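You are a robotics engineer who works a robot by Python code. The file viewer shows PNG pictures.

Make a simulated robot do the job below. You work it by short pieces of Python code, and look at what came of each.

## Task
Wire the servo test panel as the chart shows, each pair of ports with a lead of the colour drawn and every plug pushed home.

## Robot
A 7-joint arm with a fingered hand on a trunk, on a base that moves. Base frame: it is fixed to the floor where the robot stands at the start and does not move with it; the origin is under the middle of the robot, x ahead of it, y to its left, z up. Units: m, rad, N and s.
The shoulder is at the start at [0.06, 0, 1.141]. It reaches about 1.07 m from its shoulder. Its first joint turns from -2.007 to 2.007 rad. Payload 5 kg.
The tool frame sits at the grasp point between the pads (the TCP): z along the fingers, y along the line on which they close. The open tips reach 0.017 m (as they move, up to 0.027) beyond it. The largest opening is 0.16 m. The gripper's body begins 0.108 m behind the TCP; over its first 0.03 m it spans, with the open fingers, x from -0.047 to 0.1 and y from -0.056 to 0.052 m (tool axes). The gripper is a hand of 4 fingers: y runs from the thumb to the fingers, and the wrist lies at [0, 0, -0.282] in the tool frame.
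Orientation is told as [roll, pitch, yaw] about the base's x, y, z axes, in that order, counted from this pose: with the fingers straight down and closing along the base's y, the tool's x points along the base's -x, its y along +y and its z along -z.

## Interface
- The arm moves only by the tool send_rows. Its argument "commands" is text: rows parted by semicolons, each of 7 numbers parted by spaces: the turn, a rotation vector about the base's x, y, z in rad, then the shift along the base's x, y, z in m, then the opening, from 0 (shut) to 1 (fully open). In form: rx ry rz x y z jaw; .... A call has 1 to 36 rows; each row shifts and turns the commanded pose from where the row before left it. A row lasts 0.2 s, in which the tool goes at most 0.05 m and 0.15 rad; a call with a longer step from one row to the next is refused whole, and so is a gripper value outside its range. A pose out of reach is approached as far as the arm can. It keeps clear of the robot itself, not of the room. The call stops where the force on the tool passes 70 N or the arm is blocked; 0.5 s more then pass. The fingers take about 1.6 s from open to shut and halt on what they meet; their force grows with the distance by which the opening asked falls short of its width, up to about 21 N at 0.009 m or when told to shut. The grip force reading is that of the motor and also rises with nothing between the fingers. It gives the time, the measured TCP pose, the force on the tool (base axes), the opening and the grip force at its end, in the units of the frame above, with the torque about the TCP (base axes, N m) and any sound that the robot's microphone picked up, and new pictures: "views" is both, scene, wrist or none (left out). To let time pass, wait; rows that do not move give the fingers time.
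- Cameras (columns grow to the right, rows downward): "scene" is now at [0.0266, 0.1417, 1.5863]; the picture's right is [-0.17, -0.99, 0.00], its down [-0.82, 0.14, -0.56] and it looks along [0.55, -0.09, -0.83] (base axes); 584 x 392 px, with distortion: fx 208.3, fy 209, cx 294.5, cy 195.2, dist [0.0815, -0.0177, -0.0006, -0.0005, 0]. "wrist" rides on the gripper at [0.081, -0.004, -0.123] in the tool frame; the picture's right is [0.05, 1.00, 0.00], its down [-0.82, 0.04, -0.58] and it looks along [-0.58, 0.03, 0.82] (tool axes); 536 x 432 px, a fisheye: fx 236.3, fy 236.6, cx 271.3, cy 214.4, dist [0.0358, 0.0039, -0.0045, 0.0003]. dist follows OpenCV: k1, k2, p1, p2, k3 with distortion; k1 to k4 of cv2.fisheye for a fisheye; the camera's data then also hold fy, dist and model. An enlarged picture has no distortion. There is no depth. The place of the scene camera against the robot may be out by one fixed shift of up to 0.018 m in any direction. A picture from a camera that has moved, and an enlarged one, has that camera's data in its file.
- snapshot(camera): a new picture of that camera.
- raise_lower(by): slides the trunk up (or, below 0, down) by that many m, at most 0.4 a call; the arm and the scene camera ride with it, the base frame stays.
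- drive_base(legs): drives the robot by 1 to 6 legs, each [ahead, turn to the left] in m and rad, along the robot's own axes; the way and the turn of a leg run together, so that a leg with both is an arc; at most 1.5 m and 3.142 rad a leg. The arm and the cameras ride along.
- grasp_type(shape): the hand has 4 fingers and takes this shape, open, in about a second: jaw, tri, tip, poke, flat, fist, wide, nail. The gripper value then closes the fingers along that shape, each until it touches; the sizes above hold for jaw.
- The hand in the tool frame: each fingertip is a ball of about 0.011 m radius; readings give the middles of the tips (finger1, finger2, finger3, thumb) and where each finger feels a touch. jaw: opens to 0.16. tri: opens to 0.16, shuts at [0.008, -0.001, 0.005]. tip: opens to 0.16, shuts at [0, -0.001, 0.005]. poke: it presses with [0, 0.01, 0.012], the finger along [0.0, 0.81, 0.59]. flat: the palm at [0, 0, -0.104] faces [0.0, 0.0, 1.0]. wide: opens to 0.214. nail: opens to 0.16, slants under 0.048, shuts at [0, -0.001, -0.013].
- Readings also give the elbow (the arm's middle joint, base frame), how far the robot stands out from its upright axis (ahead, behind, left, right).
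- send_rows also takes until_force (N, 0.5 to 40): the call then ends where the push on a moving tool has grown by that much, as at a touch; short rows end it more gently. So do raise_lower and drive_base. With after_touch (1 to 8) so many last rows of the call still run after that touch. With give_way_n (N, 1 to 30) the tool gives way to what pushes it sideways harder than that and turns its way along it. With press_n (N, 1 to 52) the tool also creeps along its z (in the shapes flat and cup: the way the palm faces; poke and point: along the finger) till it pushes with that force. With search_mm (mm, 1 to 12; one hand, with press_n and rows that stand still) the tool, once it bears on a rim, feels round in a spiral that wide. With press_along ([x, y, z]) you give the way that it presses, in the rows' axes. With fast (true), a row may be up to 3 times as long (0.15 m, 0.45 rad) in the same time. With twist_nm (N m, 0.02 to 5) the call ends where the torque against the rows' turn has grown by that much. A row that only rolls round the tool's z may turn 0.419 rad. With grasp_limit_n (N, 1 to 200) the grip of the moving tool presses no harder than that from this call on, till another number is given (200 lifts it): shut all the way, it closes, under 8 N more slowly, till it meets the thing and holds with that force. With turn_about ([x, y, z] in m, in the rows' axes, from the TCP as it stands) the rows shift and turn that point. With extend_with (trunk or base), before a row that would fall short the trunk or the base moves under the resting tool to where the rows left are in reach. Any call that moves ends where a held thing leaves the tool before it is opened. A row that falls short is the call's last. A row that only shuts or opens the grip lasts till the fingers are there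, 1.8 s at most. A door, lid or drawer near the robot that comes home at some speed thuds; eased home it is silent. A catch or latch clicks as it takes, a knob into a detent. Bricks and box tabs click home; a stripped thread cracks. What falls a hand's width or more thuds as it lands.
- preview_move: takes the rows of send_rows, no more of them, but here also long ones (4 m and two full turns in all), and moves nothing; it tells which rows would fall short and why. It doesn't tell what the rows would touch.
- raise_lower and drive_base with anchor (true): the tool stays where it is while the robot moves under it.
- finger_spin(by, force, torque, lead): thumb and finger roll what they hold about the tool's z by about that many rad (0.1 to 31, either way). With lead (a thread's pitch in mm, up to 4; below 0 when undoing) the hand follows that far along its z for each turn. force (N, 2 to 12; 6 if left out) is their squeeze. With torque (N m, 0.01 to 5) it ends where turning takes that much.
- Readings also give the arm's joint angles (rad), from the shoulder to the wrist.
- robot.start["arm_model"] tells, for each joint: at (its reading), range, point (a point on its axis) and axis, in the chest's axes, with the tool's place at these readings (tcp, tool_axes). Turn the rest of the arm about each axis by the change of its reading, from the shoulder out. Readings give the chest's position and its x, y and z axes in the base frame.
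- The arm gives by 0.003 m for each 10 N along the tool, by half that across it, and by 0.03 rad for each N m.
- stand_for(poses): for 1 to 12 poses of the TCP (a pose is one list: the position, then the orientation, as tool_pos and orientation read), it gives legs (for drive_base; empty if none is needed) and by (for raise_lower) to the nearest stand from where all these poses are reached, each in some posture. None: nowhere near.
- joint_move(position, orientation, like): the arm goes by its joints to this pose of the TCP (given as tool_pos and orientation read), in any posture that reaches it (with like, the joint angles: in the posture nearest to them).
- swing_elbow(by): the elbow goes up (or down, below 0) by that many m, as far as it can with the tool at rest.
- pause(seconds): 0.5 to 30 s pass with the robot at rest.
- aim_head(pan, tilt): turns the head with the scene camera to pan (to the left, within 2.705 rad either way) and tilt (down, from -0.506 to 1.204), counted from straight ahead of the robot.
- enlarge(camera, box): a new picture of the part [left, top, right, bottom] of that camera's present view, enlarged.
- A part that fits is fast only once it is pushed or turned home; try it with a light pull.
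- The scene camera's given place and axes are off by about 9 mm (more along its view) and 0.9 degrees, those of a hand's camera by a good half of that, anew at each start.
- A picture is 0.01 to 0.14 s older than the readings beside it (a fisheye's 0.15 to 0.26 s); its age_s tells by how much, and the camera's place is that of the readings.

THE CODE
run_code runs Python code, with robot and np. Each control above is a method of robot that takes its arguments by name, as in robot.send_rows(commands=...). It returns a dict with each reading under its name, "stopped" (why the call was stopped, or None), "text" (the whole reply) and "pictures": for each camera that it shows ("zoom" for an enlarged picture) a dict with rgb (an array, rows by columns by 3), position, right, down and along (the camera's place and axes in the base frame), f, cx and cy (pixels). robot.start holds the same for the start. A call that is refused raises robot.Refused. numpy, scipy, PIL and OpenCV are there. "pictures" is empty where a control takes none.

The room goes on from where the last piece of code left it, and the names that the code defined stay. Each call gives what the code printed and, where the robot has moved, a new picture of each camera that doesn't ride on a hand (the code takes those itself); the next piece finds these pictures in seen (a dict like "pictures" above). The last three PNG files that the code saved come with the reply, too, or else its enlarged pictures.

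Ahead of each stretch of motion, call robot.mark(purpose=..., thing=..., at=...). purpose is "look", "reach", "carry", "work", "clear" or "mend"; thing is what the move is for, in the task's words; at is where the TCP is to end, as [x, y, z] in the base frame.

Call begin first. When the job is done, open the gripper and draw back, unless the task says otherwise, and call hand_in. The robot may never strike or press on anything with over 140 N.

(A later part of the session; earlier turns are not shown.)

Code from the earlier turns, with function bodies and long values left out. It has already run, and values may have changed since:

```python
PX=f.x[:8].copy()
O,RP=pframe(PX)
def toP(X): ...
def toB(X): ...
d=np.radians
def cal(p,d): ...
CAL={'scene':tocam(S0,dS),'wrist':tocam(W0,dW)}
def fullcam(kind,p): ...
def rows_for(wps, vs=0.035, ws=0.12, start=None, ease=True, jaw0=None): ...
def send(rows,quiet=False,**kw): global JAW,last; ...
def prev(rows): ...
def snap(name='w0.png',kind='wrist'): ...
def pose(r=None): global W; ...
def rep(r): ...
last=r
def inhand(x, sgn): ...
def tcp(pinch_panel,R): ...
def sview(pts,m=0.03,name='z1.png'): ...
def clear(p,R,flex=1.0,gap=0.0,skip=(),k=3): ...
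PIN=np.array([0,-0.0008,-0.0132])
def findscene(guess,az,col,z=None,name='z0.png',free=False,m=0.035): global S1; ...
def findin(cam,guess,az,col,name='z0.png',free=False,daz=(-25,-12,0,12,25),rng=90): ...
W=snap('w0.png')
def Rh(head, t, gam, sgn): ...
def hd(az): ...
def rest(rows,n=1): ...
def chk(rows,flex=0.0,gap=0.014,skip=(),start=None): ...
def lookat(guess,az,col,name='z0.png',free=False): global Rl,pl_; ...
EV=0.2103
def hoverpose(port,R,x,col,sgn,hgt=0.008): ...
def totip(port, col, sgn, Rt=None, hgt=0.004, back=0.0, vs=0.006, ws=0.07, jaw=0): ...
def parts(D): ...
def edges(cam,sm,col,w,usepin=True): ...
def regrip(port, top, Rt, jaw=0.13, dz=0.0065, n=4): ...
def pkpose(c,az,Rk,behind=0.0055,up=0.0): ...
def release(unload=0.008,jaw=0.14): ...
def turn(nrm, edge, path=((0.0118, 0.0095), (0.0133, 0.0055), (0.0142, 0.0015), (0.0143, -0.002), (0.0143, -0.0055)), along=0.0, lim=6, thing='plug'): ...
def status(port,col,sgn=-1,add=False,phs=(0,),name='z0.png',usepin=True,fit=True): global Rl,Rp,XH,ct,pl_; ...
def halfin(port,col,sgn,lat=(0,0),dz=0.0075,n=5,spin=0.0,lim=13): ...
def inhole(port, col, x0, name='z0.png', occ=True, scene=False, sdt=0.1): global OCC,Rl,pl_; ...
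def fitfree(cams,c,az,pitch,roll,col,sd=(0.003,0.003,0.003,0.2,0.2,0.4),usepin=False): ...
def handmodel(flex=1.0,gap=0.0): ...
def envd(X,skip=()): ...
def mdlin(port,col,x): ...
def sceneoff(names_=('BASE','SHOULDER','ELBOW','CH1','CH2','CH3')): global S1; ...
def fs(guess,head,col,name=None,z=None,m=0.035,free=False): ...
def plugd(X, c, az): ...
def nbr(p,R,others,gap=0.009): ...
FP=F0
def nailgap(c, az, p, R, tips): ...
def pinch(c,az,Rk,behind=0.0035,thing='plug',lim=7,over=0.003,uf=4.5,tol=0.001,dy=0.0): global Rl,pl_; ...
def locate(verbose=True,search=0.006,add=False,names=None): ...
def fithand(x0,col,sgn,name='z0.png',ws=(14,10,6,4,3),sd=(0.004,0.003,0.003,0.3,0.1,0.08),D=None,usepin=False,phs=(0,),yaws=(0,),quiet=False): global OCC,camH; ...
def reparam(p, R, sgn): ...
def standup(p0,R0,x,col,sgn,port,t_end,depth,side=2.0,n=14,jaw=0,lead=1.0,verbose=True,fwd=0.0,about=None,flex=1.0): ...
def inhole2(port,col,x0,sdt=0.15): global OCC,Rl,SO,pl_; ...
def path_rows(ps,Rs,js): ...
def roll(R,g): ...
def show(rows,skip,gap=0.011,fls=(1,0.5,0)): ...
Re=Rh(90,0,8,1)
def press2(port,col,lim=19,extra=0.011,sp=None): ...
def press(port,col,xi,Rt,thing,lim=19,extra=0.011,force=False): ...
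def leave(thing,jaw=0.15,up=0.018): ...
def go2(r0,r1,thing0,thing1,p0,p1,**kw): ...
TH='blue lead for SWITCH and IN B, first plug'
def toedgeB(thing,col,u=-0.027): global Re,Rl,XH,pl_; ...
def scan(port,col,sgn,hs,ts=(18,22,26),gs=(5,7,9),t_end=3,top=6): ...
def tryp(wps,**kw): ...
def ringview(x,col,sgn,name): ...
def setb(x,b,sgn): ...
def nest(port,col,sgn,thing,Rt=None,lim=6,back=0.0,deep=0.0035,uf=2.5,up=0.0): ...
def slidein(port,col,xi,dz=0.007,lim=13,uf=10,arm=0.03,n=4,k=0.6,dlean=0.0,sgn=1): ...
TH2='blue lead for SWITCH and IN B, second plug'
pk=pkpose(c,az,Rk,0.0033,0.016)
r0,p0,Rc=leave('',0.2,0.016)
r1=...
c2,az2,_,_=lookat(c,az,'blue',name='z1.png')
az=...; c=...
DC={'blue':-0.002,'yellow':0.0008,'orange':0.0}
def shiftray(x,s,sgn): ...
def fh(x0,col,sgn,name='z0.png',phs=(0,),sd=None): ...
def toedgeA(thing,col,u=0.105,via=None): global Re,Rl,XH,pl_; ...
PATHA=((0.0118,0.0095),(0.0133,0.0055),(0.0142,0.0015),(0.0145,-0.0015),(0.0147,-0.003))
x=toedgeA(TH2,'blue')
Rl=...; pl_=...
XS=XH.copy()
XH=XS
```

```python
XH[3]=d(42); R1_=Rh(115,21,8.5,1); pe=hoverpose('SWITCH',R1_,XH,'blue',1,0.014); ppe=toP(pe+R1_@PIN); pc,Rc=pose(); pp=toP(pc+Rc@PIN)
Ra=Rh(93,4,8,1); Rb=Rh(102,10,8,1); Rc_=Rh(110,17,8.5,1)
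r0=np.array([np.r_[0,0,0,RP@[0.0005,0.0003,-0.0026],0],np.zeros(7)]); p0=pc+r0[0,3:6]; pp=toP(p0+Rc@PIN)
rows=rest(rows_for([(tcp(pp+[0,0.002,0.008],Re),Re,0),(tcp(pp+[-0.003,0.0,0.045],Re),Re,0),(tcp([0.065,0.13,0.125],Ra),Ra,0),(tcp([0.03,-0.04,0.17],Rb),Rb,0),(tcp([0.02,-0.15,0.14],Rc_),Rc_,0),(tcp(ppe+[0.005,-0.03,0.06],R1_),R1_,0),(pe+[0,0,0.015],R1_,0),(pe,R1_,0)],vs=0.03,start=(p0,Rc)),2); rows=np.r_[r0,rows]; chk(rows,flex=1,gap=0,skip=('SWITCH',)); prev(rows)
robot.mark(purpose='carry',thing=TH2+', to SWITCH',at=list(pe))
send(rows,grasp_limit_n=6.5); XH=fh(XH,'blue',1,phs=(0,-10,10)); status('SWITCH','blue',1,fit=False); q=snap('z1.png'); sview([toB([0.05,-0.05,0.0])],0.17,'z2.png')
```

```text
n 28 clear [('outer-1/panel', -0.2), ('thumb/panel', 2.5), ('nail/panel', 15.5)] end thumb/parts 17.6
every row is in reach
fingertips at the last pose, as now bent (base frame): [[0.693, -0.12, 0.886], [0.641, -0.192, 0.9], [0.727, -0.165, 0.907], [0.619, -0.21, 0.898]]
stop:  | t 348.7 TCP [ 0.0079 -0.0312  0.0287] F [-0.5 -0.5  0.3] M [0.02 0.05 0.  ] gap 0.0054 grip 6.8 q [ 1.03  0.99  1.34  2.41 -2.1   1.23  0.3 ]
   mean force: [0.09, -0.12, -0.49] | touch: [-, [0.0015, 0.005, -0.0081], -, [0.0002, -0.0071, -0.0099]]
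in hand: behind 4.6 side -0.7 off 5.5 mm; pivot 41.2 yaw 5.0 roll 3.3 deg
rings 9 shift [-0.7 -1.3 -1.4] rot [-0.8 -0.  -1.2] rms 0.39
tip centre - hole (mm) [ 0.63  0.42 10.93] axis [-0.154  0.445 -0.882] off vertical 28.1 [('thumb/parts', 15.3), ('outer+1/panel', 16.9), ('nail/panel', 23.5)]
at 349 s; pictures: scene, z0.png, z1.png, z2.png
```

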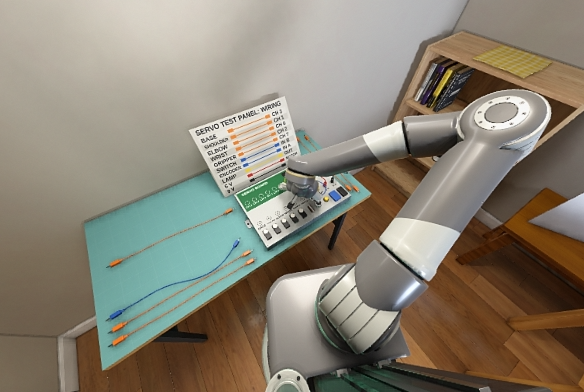

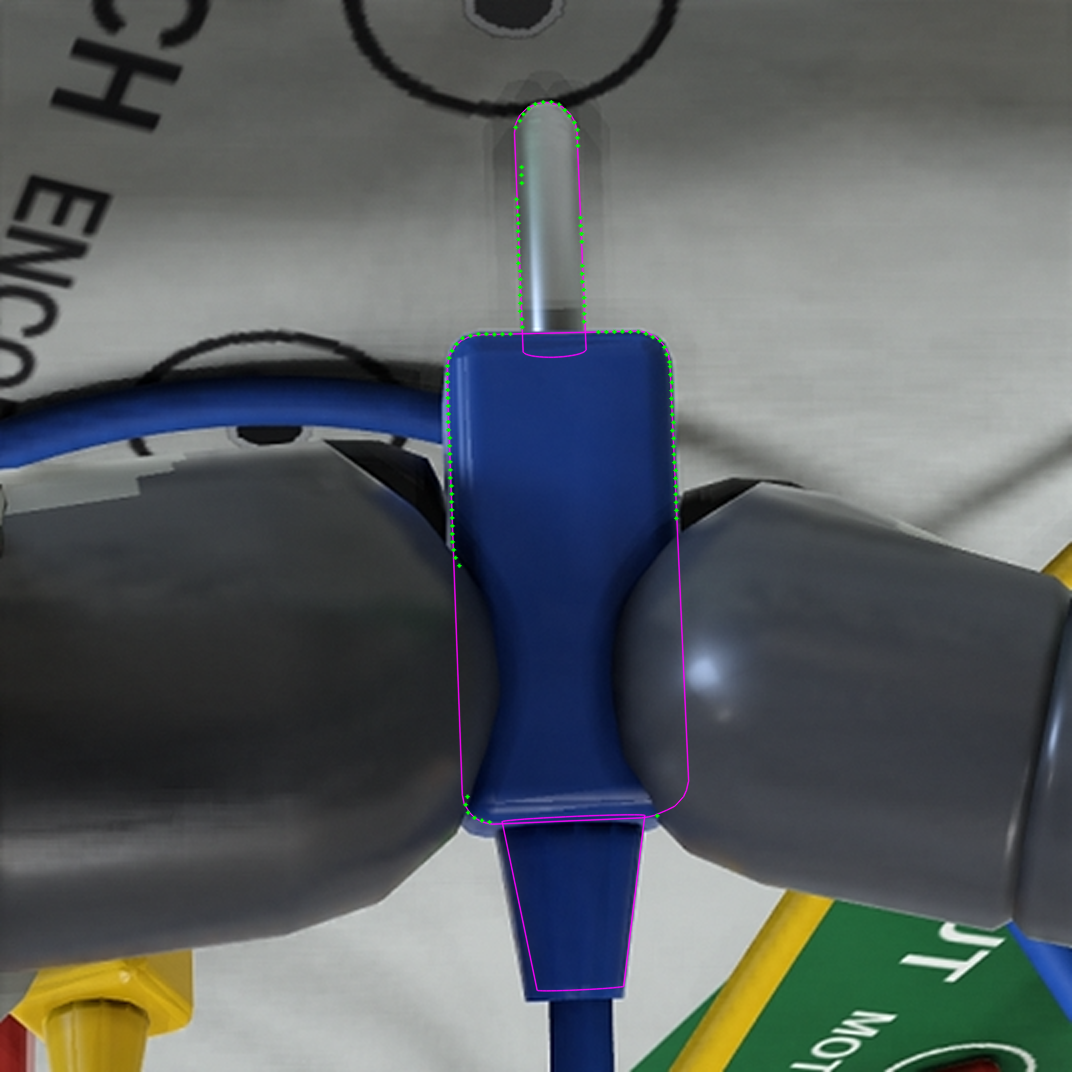

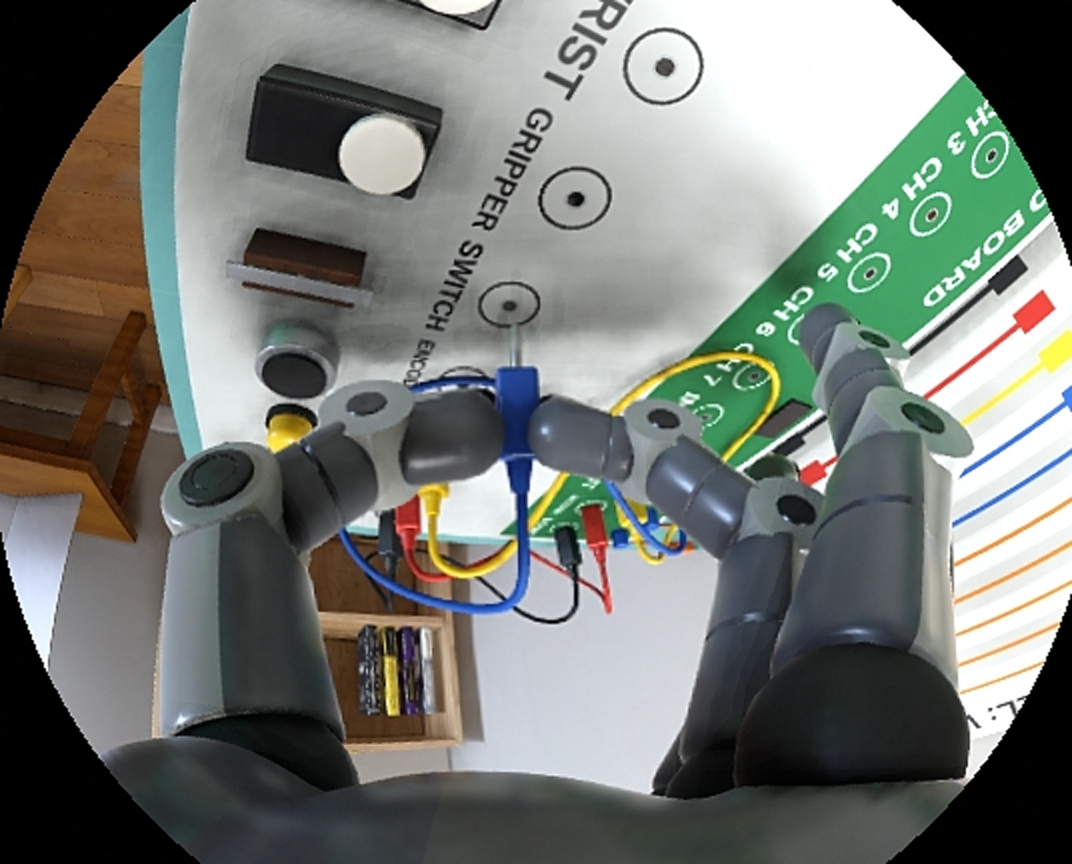

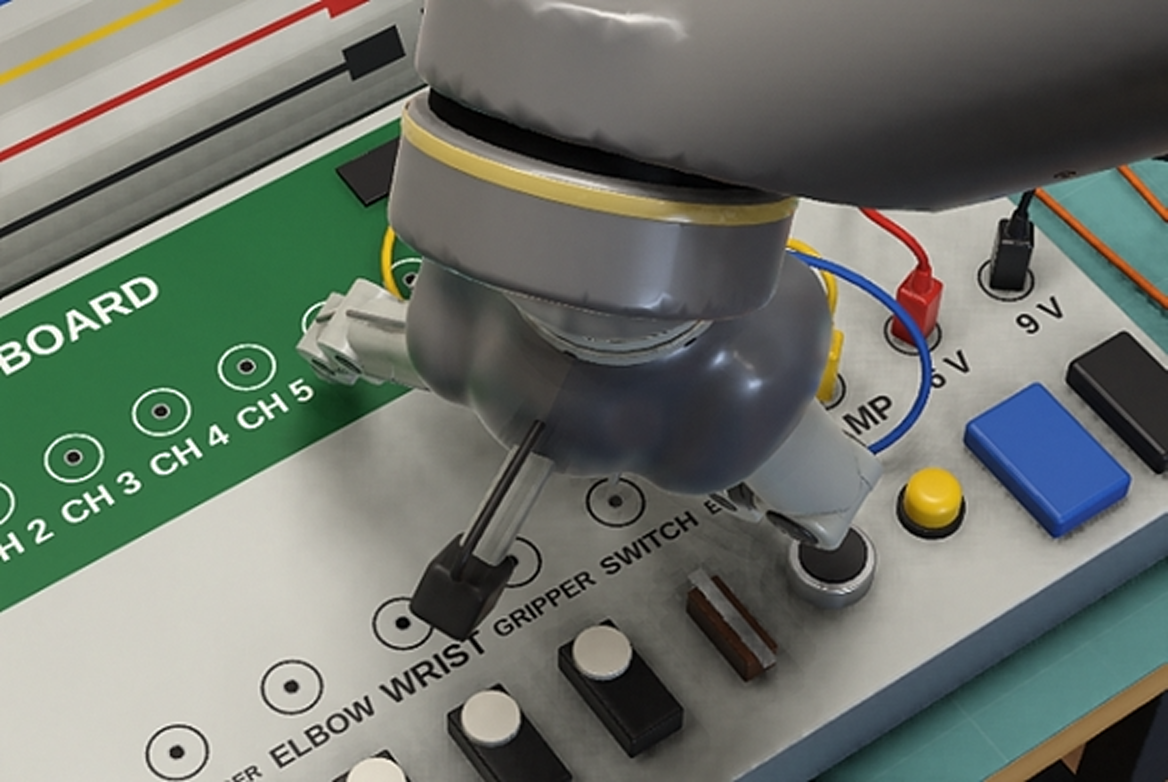

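```python
nest('SWITCH','blue',1,TH2+', into SWITCH',lim=5)
rows,x1=standup(pl_,Rl,XH,'blue',1,'SWITCH',4,0.0018,side=0.0,n=12)
```

```text
stop: stopped in row 9: the force on the tool changed by as much as was aske | t 350.9 TCP [ 0.0054 -0.0331  0.0168] F [-0.9  0.2  0. ] M [-0.03  0.02  0.05] gap 0.0051 grip 5.2 q [ 1.01  1.    1.3   2.41 -2.14  1.23  0.32]
   touch: [-, [-0.0002, 0.0061, -0.0115], -, [0.0013, -0.0059, -0.0115]]
rings 9 shift [-0.4 -1.   0.1] rot [ 1.5 -1.1 -0.7] rms 0.33
tip centre - hole (mm) [ 0.67 -0.14 -0.96] axis [-0.155  0.446 -0.882] off vertical 28.2 [('outer+1/panel', 5.0), ('thumb/parts', 6.8), ('nail/panel', 11.6)]
pivot by 45 [('outer+1/panel', 5.0), ('outer+1/panel', 6.0), ('thumb/parts', 5.1), ('thumb/parts', 4.5), ('thumb/parts', 4.9), ('thumb/parts', 5.6), ('thumb/parts', 6.1)] then [ 4.6 -0.7  5.5] roll 5.9 7 mm lower: [('thumb/parts', -0.9), ('outer+1/panel', 0.8), ('outer-1/panel', 4.9)]
at 351 s; pictures: scene, z0.png
```

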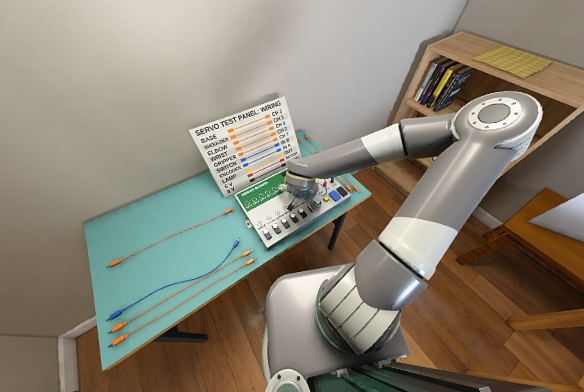

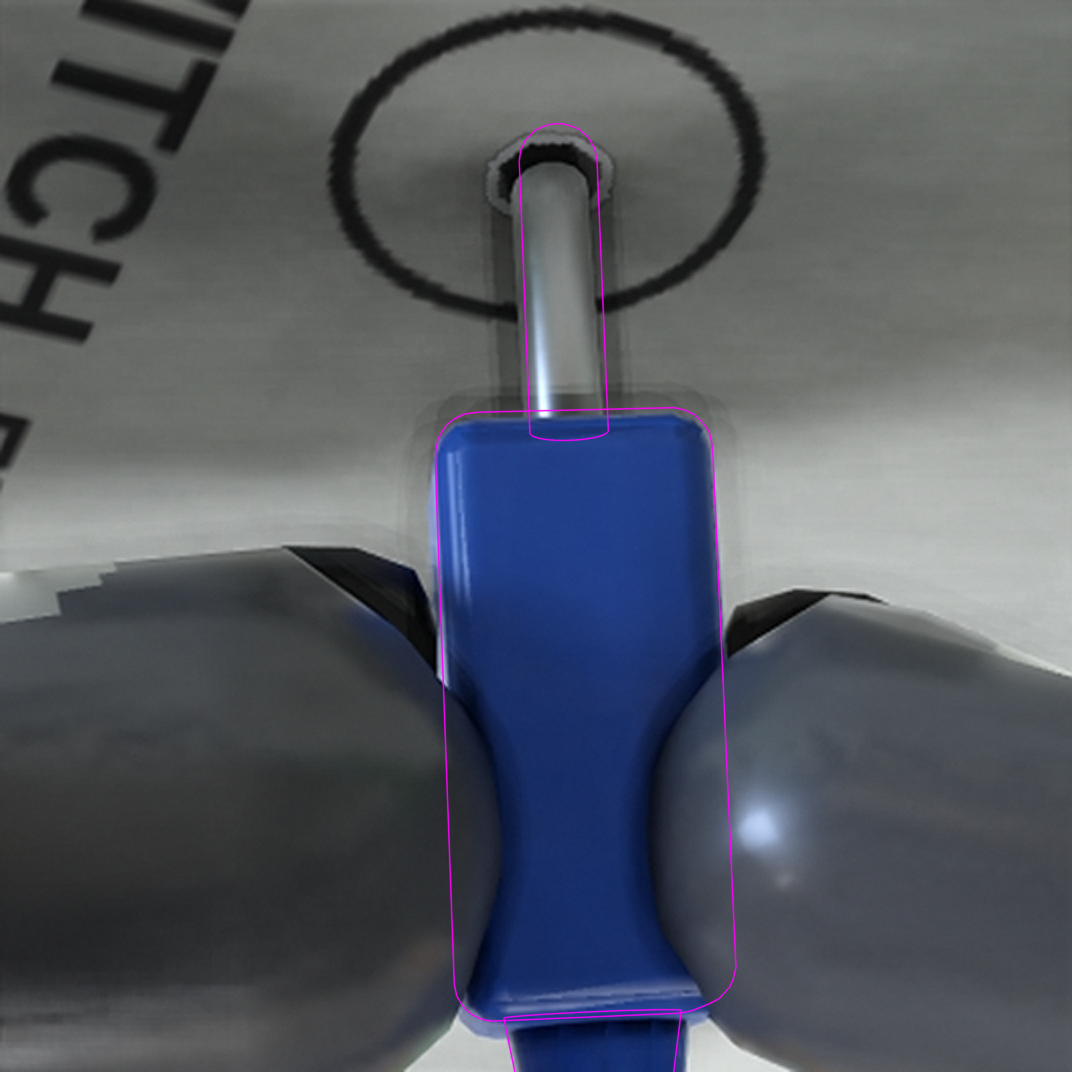

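```python
rows,x1=standup(pl_,Rl,XH,'blue',1,'SWITCH',1.5,0.0016,side=-1.2,n=12)
robot.mark(purpose='work',thing=TH2+', into SWITCH',at=list(standup.end[0]))
send(rest(rows,1),grasp_limit_n=5,until_force=7); XH=x1; xi=inhole('SWITCH','blue',[0.011,PX[3]+d(115),0,0],sdt=0.15); r_=slidein('SWITCH','blue',xi,dz=0.005,sgn=1)
```

```text
pivot by 47 [('outer+1/panel', 5.0), ('outer+1/panel', 5.9), ('thumb/parts', 5.4), ('thumb/parts', 5.2), ('thumb/parts', 6.0), ('thumb/parts', 6.9), ('outer+1/panel', 7.1)] then [ 4.6 -0.7  5.5] roll 4.6 7 mm lower: [('outer+1/panel', 0.1), ('thumb/parts', 0.7), ('outer-1/panel', 1.6)]
stop:  | t 353.7 TCP [ 0.     -0.0151  0.0169] F [0.2 0.5 0.7] M [ 0.   -0.02 -0.04] gap 0.0051 grip 4.9 q [ 1.06  1.1   1.35  2.22 -1.68  1.24 -0.12]
   touch: [-, [0.0003, 0.0055, -0.0108], -, [-0.0003, -0.0057, -0.0133]]
SWITCH gap 13.11 mm spin 114 tilt u 1.1 v 4.4 deg n 73 score 54 pinch [-1.9  5.4 29. ]
n 5 clear [('outer+1/panel', 2.5), ('outer+1/panel', 3.8), ('outer+1/panel', 5.0)] end outer+1/panel 2.5
lean 1.7 -> 1.7
at 354 s; pictures: scene, z0.png
```

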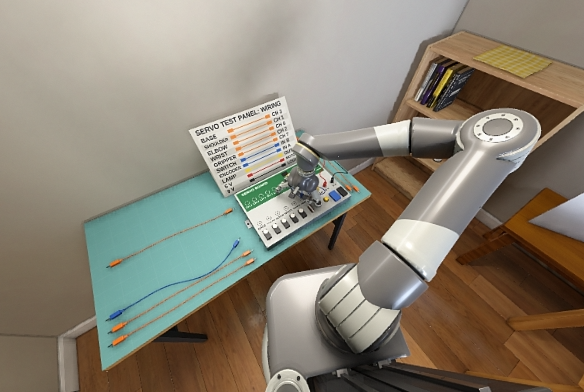

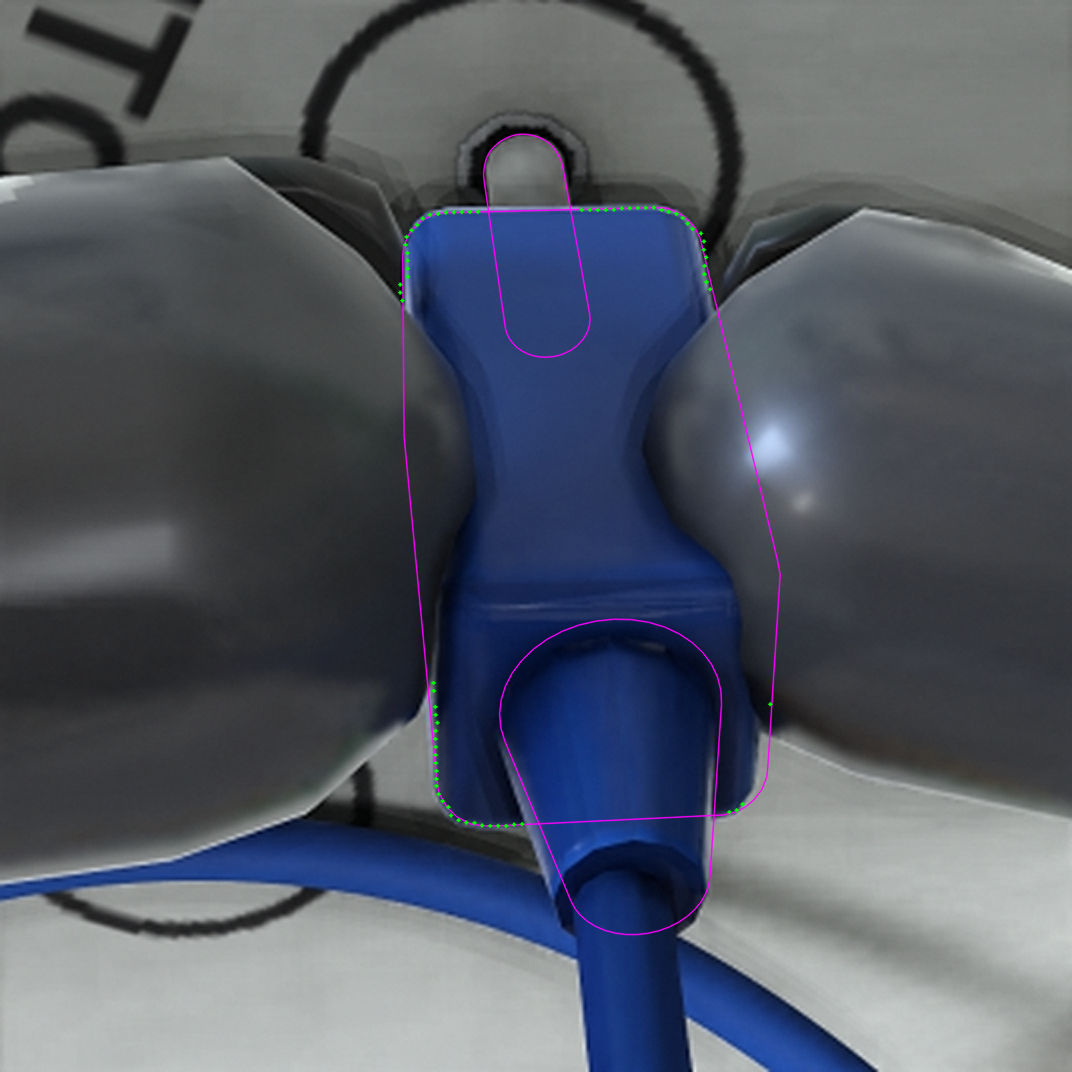

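```python
r_=slidein('SWITCH','blue',xi,dz=0.006,sgn=1,k=0.45,dlean=1.5)
robot.mark(purpose='work',thing=TH2+', into SWITCH',at=list(pose()[0]-[0,0,0.0065]))
send(r_,grasp_limit_n=13,until_force=10); xi=inhole('SWITCH','blue',[0.006,xi[1],0,0])
```

```text
n 5 clear [('thumb/parts', 2.1), ('thumb/parts', 3.6), ('thumb/parts', 5.0)] end thumb/parts 2.1
lean 1.7 -> 0.2
stop:  | t 355.1 TCP [ 0.0012 -0.0149  0.0098] F [1.1 0.6 4.1] M [-0.05  0.01  0.02] gap 0.0049 grip 13.0 q [ 1.06  1.12  1.34  2.2  -1.67  1.24 -0.14]
   touch: [-, [-0.0007, 0.0066, -0.0056], -, [-0.0006, -0.006, -0.0097]]
SWITCH gap 7.69 mm spin 115 tilt u 1.6 v 3.2 deg n 69 score 52 pinch [-2.   4.4 23.4]
at 355 s; pictures: scene, z0.png
```

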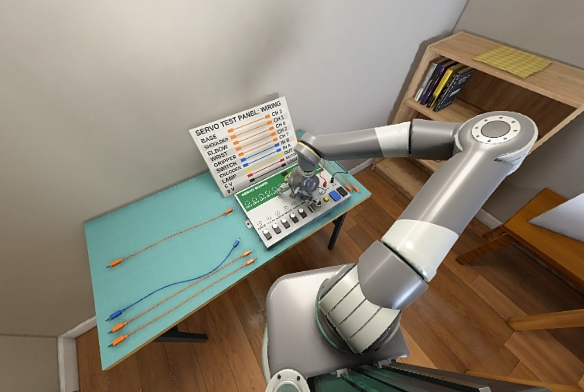

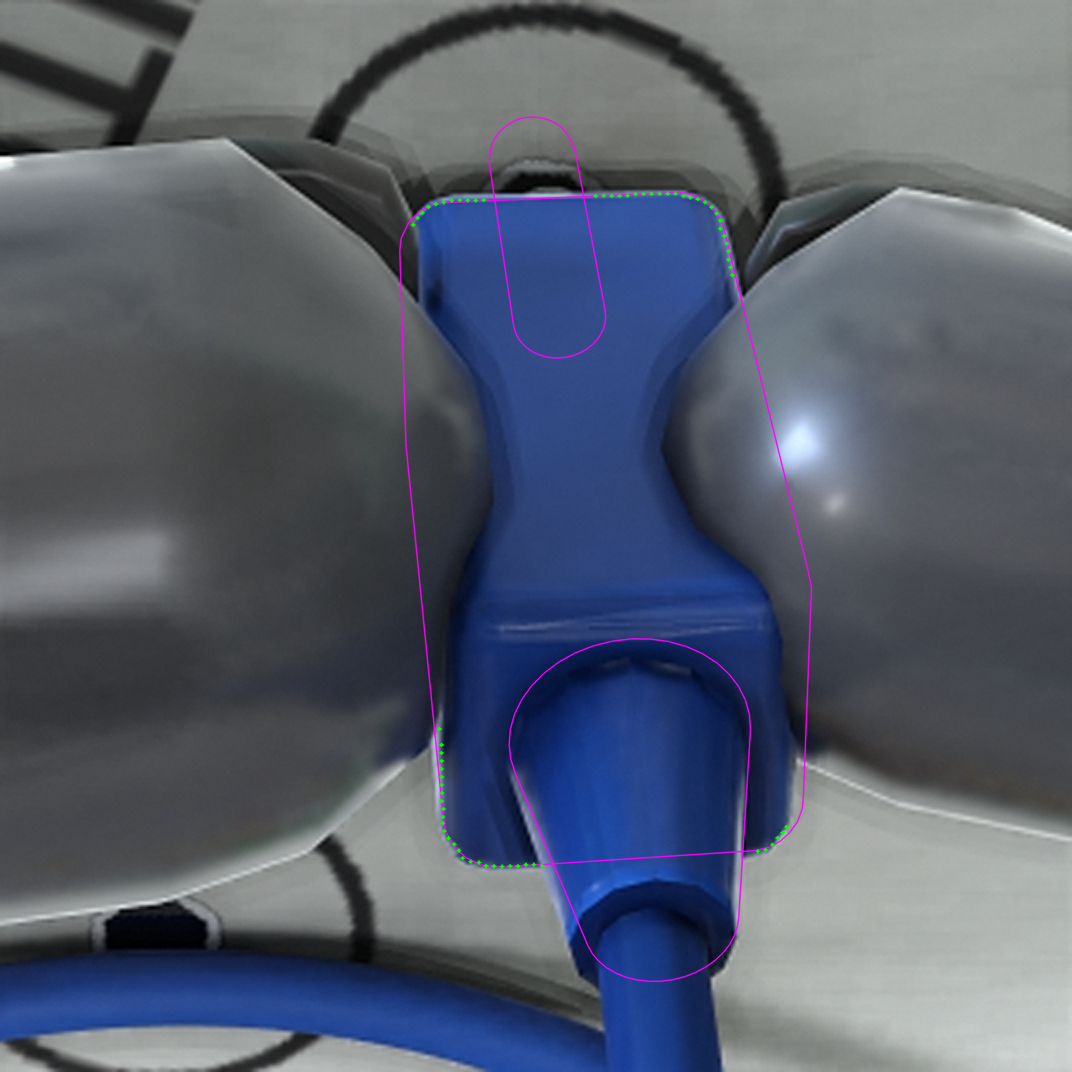

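```python
xi[0]=0.0066
x=press('SWITCH','blue',xi,Rh(116,0,3,1),TH2+', home in SWITCH'); q=snap('z2.png')
```

```text
n 5 clear [('thumb/parts', 1.7), ('thumb/parts', 7.4), ('thumb/parts', 13.1)] end thumb/parts 19.1
stop:  | t 357.0 TCP [ 0.0008 -0.0216  0.0256] F [ 0.1 -0.   0.2] M [0.   0.   0.03] gap 0.0214 grip 0.1 q [ 1.04  1.09  1.36  2.17 -1.63  1.29 -0.24]
   mean force: [-0.06, -0.05, -0.12]
SWITCH gap 7.50 mm spin 115 tilt u -1.1 v 2.0 deg n 152 score 102 pinch [-0.4 -0.9 38.7]
stop: stopped in row 11: the force on the tool changed by as much as was ask | t 360.6 TCP [ 0.0029 -0.0202  0.0201] F [-1.  -1.7  4.5] M [-0.05  0.04  0.  ] gap 0.004 grip 20.8 q [ 1.04  1.1   1.35  2.17 -1.64  1.29 -0.23]
   touch: [-, [0.0005, 0.0043, -0.0024], -, [0.0005, -0.0076, -0.0023]] | heard: snap
SWITCH gap -0.30 mm spin 115 tilt u 0.6 v -0.3 deg n 133 score 112 pinch [ 0.6  0.1 32.5]
['6V', 'MOTOR', '9V', 'LOGIC', 'OUT', 'LAMP', 'INB', 'SWITCH']
at 361 s; pictures: scene, z1.png, z0.png, z2.png
```

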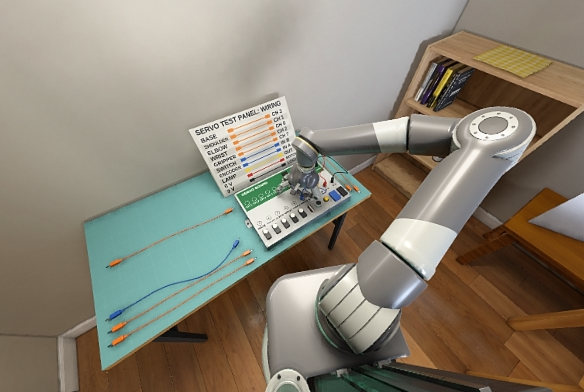

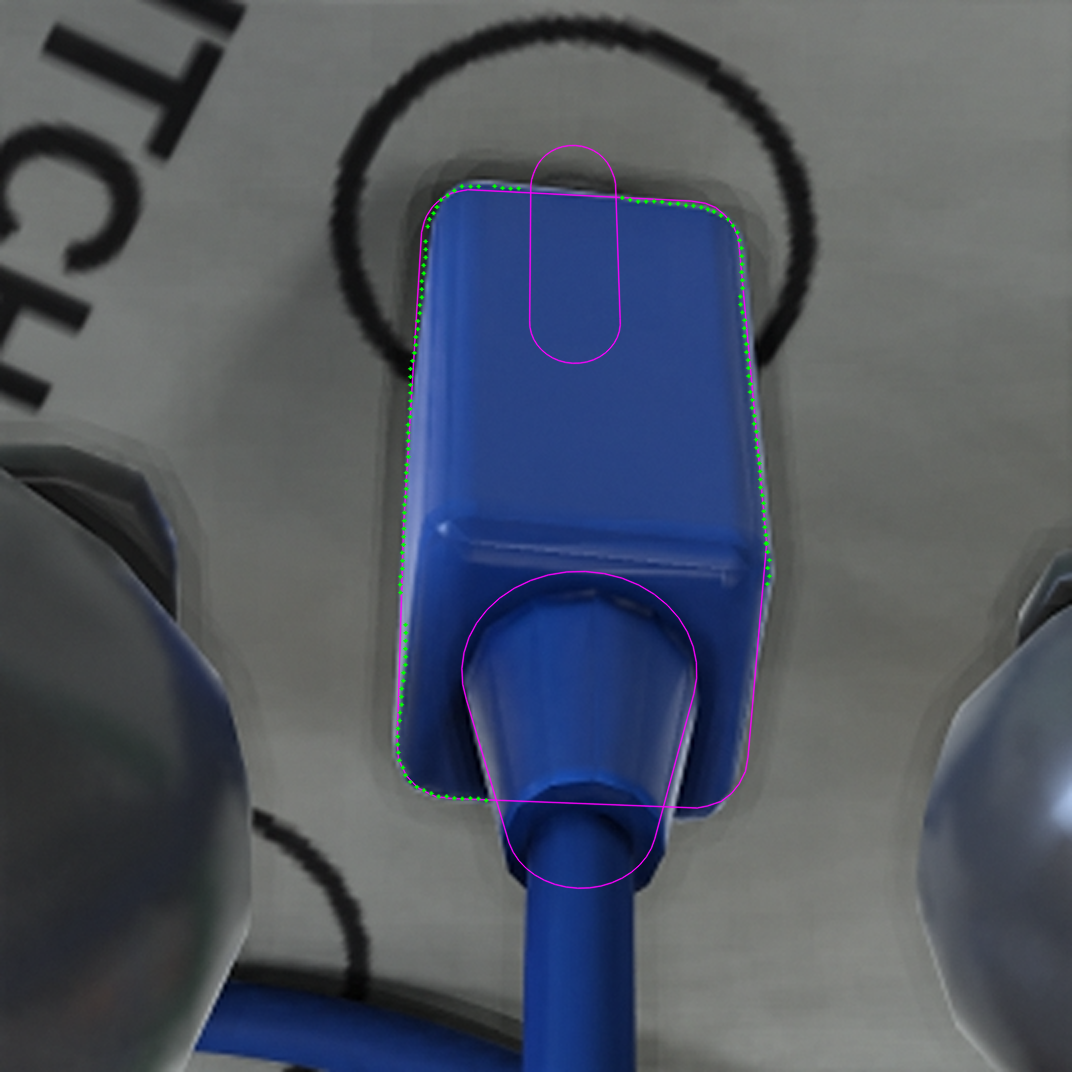

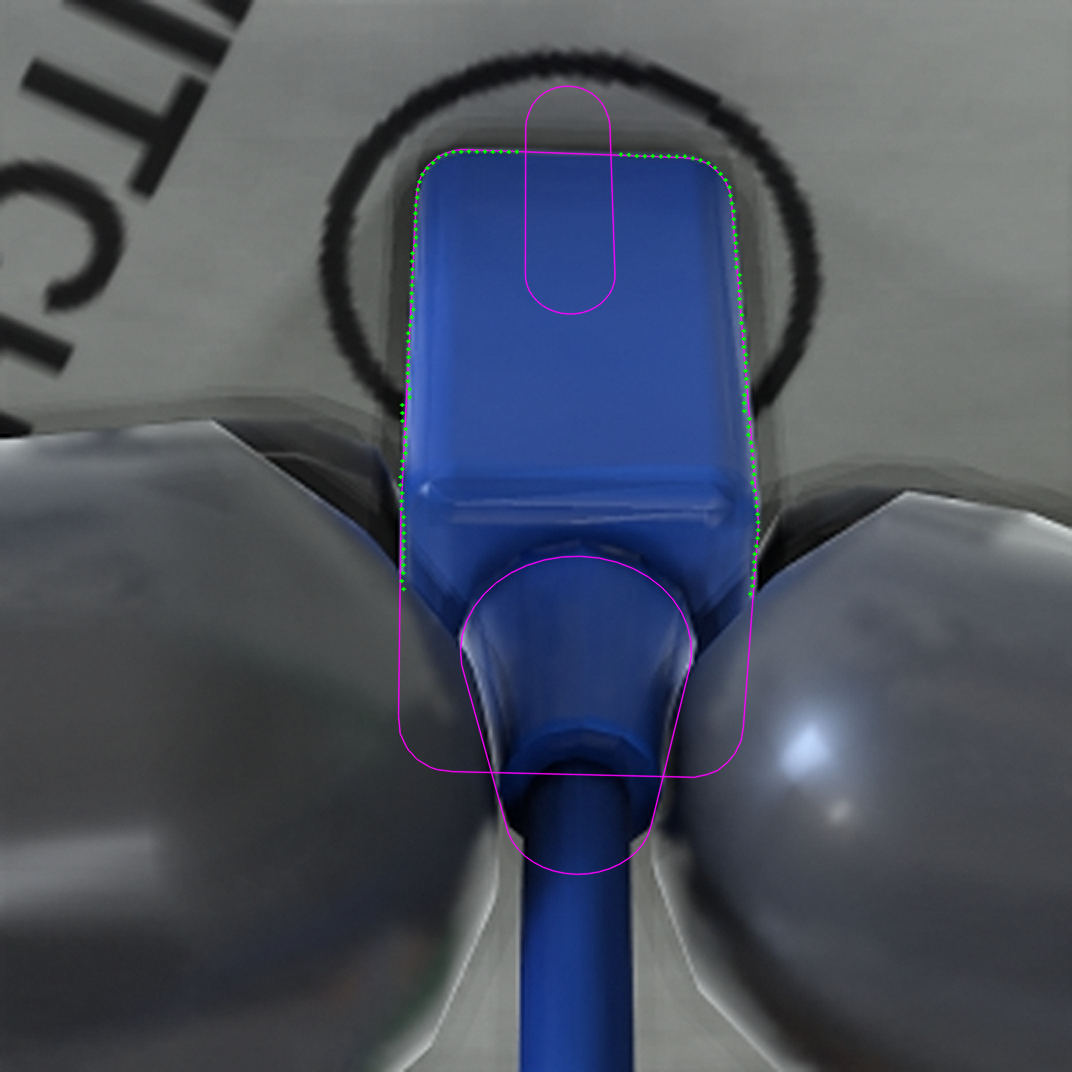

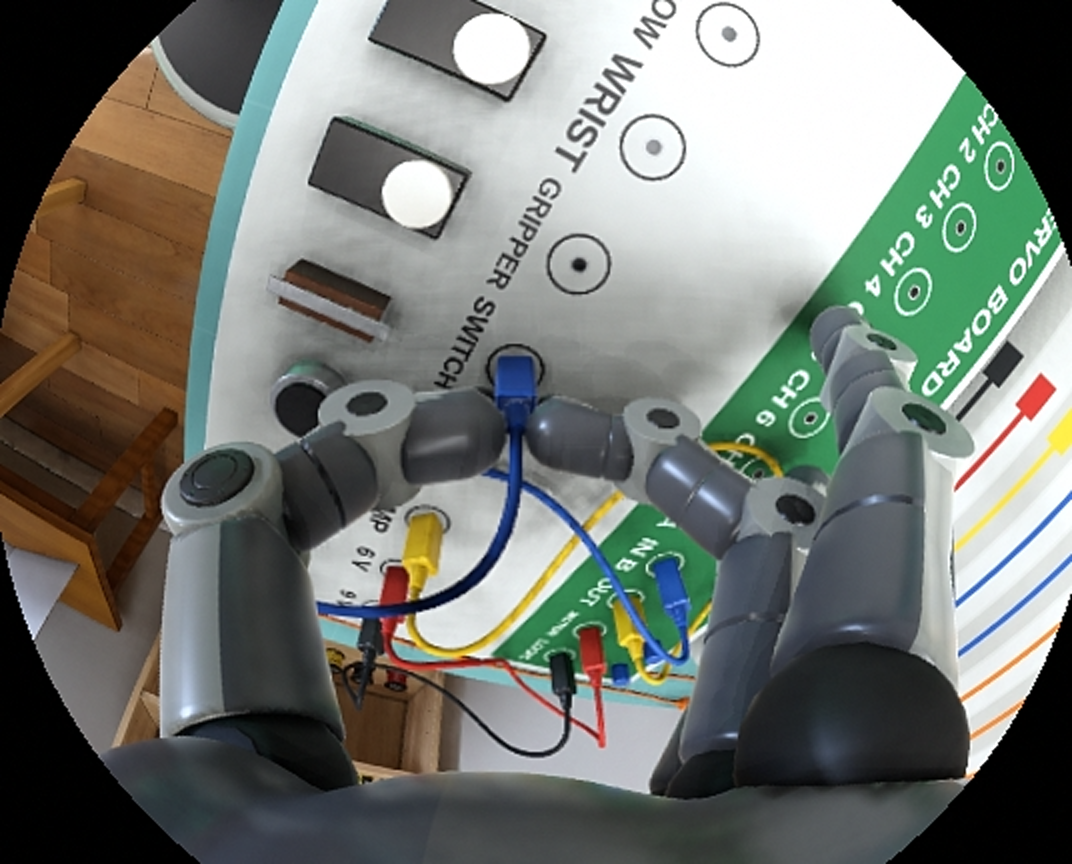

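```python
SO=sceneoff()
for n,col,h_ in (('blueF','blue',-60),('orA','orange',-90),('orB','orange',-90),('orC','orange',-90)):
    FP[n]=fs(FP[n][0],h_,col,'z0.png' if n=='blueF' else None)
sview([toB([0.05,0.45,-0.036])],0.27,'z1.png'); c,az=FP['blueF']
tips15=np.array(last['fingertips']).copy(); tips15[1,1]=0.0212; tips15[3,1]=-0.0245
for h_ in (-48,-44,-40,-36):
    Rk=Rh(h_,0,3,-1); pk=pkpose(c,az,Rk,0.004); print(h_,nbr(pk,Rk,['orB','orC','orA'],gap=0.012),[(a,float(b)) for a,b in clear(pk,Rk,0,0.012,k=8) if 'table' not in a][:2],nailgap(c,az,pk,Rk,tips15))
```

```text
scene off [-0.7  0.3  0. ] 6
blue at [ -9.5 296.9 -30. ] heading -59.8 pitch 0.0 roll 0.0 n 71 score 68
orange at [140.5 259.3 -30. ] heading -89.5 pitch 0.0 roll 0.0 n 64 score 62
orange at [-66.5 279.6 -30. ] heading -93.4 pitch 0.0 roll -0.0 n 73 score 69
orange at [-101.6  282.8  -30. ] heading -91.9 pitch 0.0 roll -0.0 n 74 score 69
-48 {'orB': [0.2, 15.2, 7.1], 'orC': [31.6, 42.6, 37.1], 'orA': [83.3, 77.7, 109.3]} [('thumb/panel', 25.3), ('thumb/parts', 38.9)] [6.  5.8]
-44 {'orB': [0.3, 18.1, 7.1], 'orC': [33.9, 46.4, 39.3], 'orA': [91.3, 86.1, 117.0]} [('thumb/panel', 22.1), ('thumb/parts', 35.3)] [5.3 5.4]
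-40 {'orB': [2.9, 21.1, 8.9], 'orC': [36.8, 50.2, 41.8], 'orA': [99.0, 94.2, 123.9]} [('thumb/panel', 19.3), ('thumb/parts', 32.1)] [4.5 4.9]
-36 {'orB': [6.8, 24.2, 11.3], 'orC': [40.2, 53.9, 44.5], 'orA': [105.9, 102.0, 130.4]} [('thumb/panel', 16.9), ('thumb/parts', 29.2)] [3.6 4.4]
at 361 s; pictures: z0.png, z1.png
```

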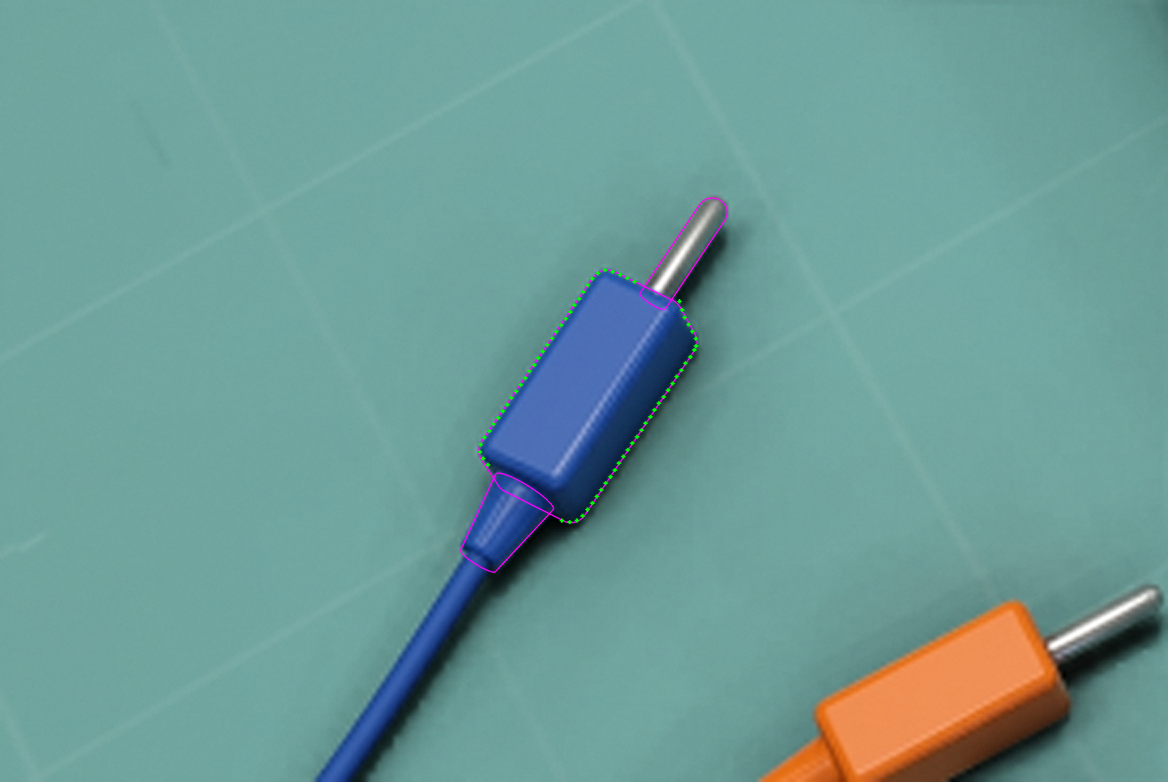

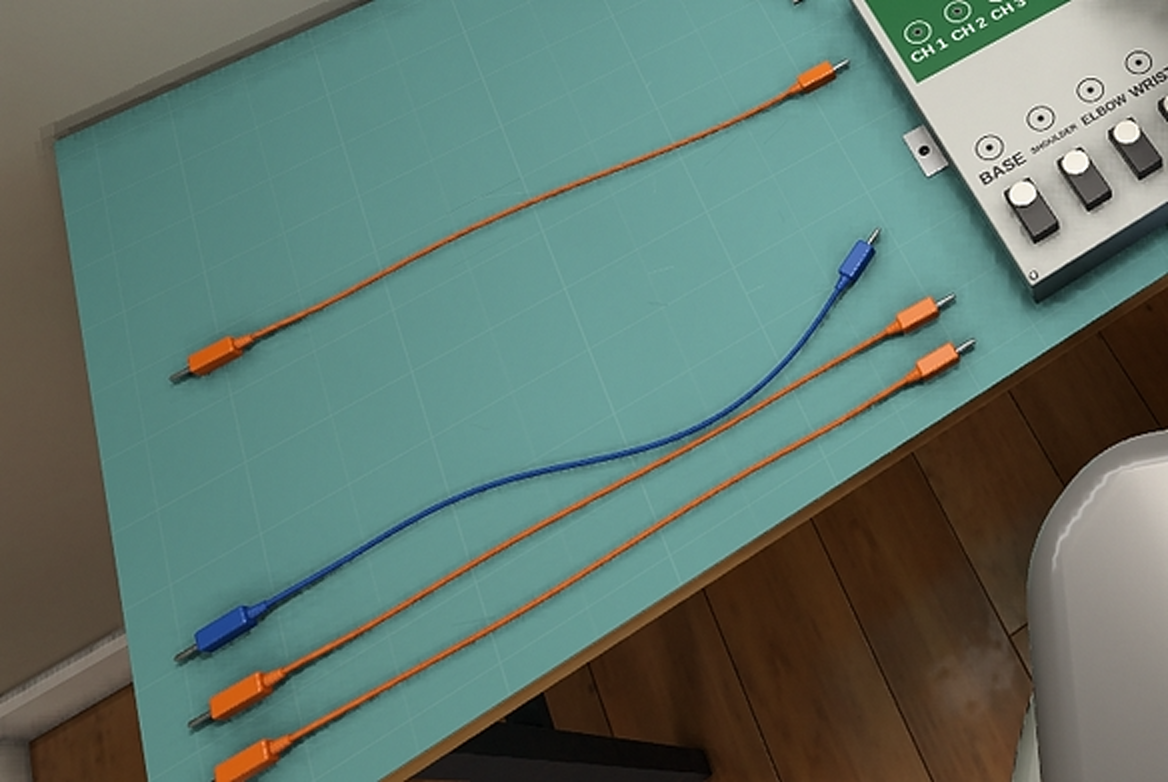

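```python
TH='blue lead for ENCODER and IN A, first plug'
Rk=Rh(-40,0,3,-1); pk=pkpose(c,az,Rk,0.004,0.016); r0,p0,Rc=leave('',0.16); Ra=Rh(118,0,3,1); Rb=Rh(-45,0,3,-1)
r1=rest(rows_for([(tcp([0.0,-0.005,0.105],Ra),Ra,0.15),(tcp([-0.008,0.24,0.08],Rb),Rb,0.145),(pk+[0,0,0.035],Rk,0.145),(pk,Rk,0.145)],start=(p0,Rc),jaw0=0.16),2); chk(np.r_[r0,r1],flex=0,gap=0.012,skip=('SWITCH',))
go2(r0,r1,TH2,TH,p0,pk); c,az,_,_=lookat(c,az,'blue'); sview([toB([0.05,-0.07,0.0])],0.15,'z2.png'); print(nailgap(c,az,pkpose(c,az,Rk,0.004),Rk,last['fingertips']))
```

```text
n 20 clear [('nail/table', 14.3), ('thumb/parts', 15.4), ('thumb/parts', 18.1)] end nail/table 14.3
stop:  | t 365.2 TCP [-0.0111  0.2996 -0.0243] F [-1.3  0.7  0.4] M [-0.01 -0.01  0.01] gap 0.0245 grip 0.1 q [ 0.27  1.14  1.27  2.23 -1.76  1.22  0.23]
   mean force: [0.38, -0.11, -0.26]
rings 6 shift [-0.8 -0.2 -0.9] rot [0.4 0.4 0.7] rms 0.24
blue at [ -9.8 296.9 -30. ] heading -59.6 pitch 0.0 roll 0.2 n 153 score 139
[5.  5.4]
at 365 s; pictures: scene, z0.png, z2.png
```

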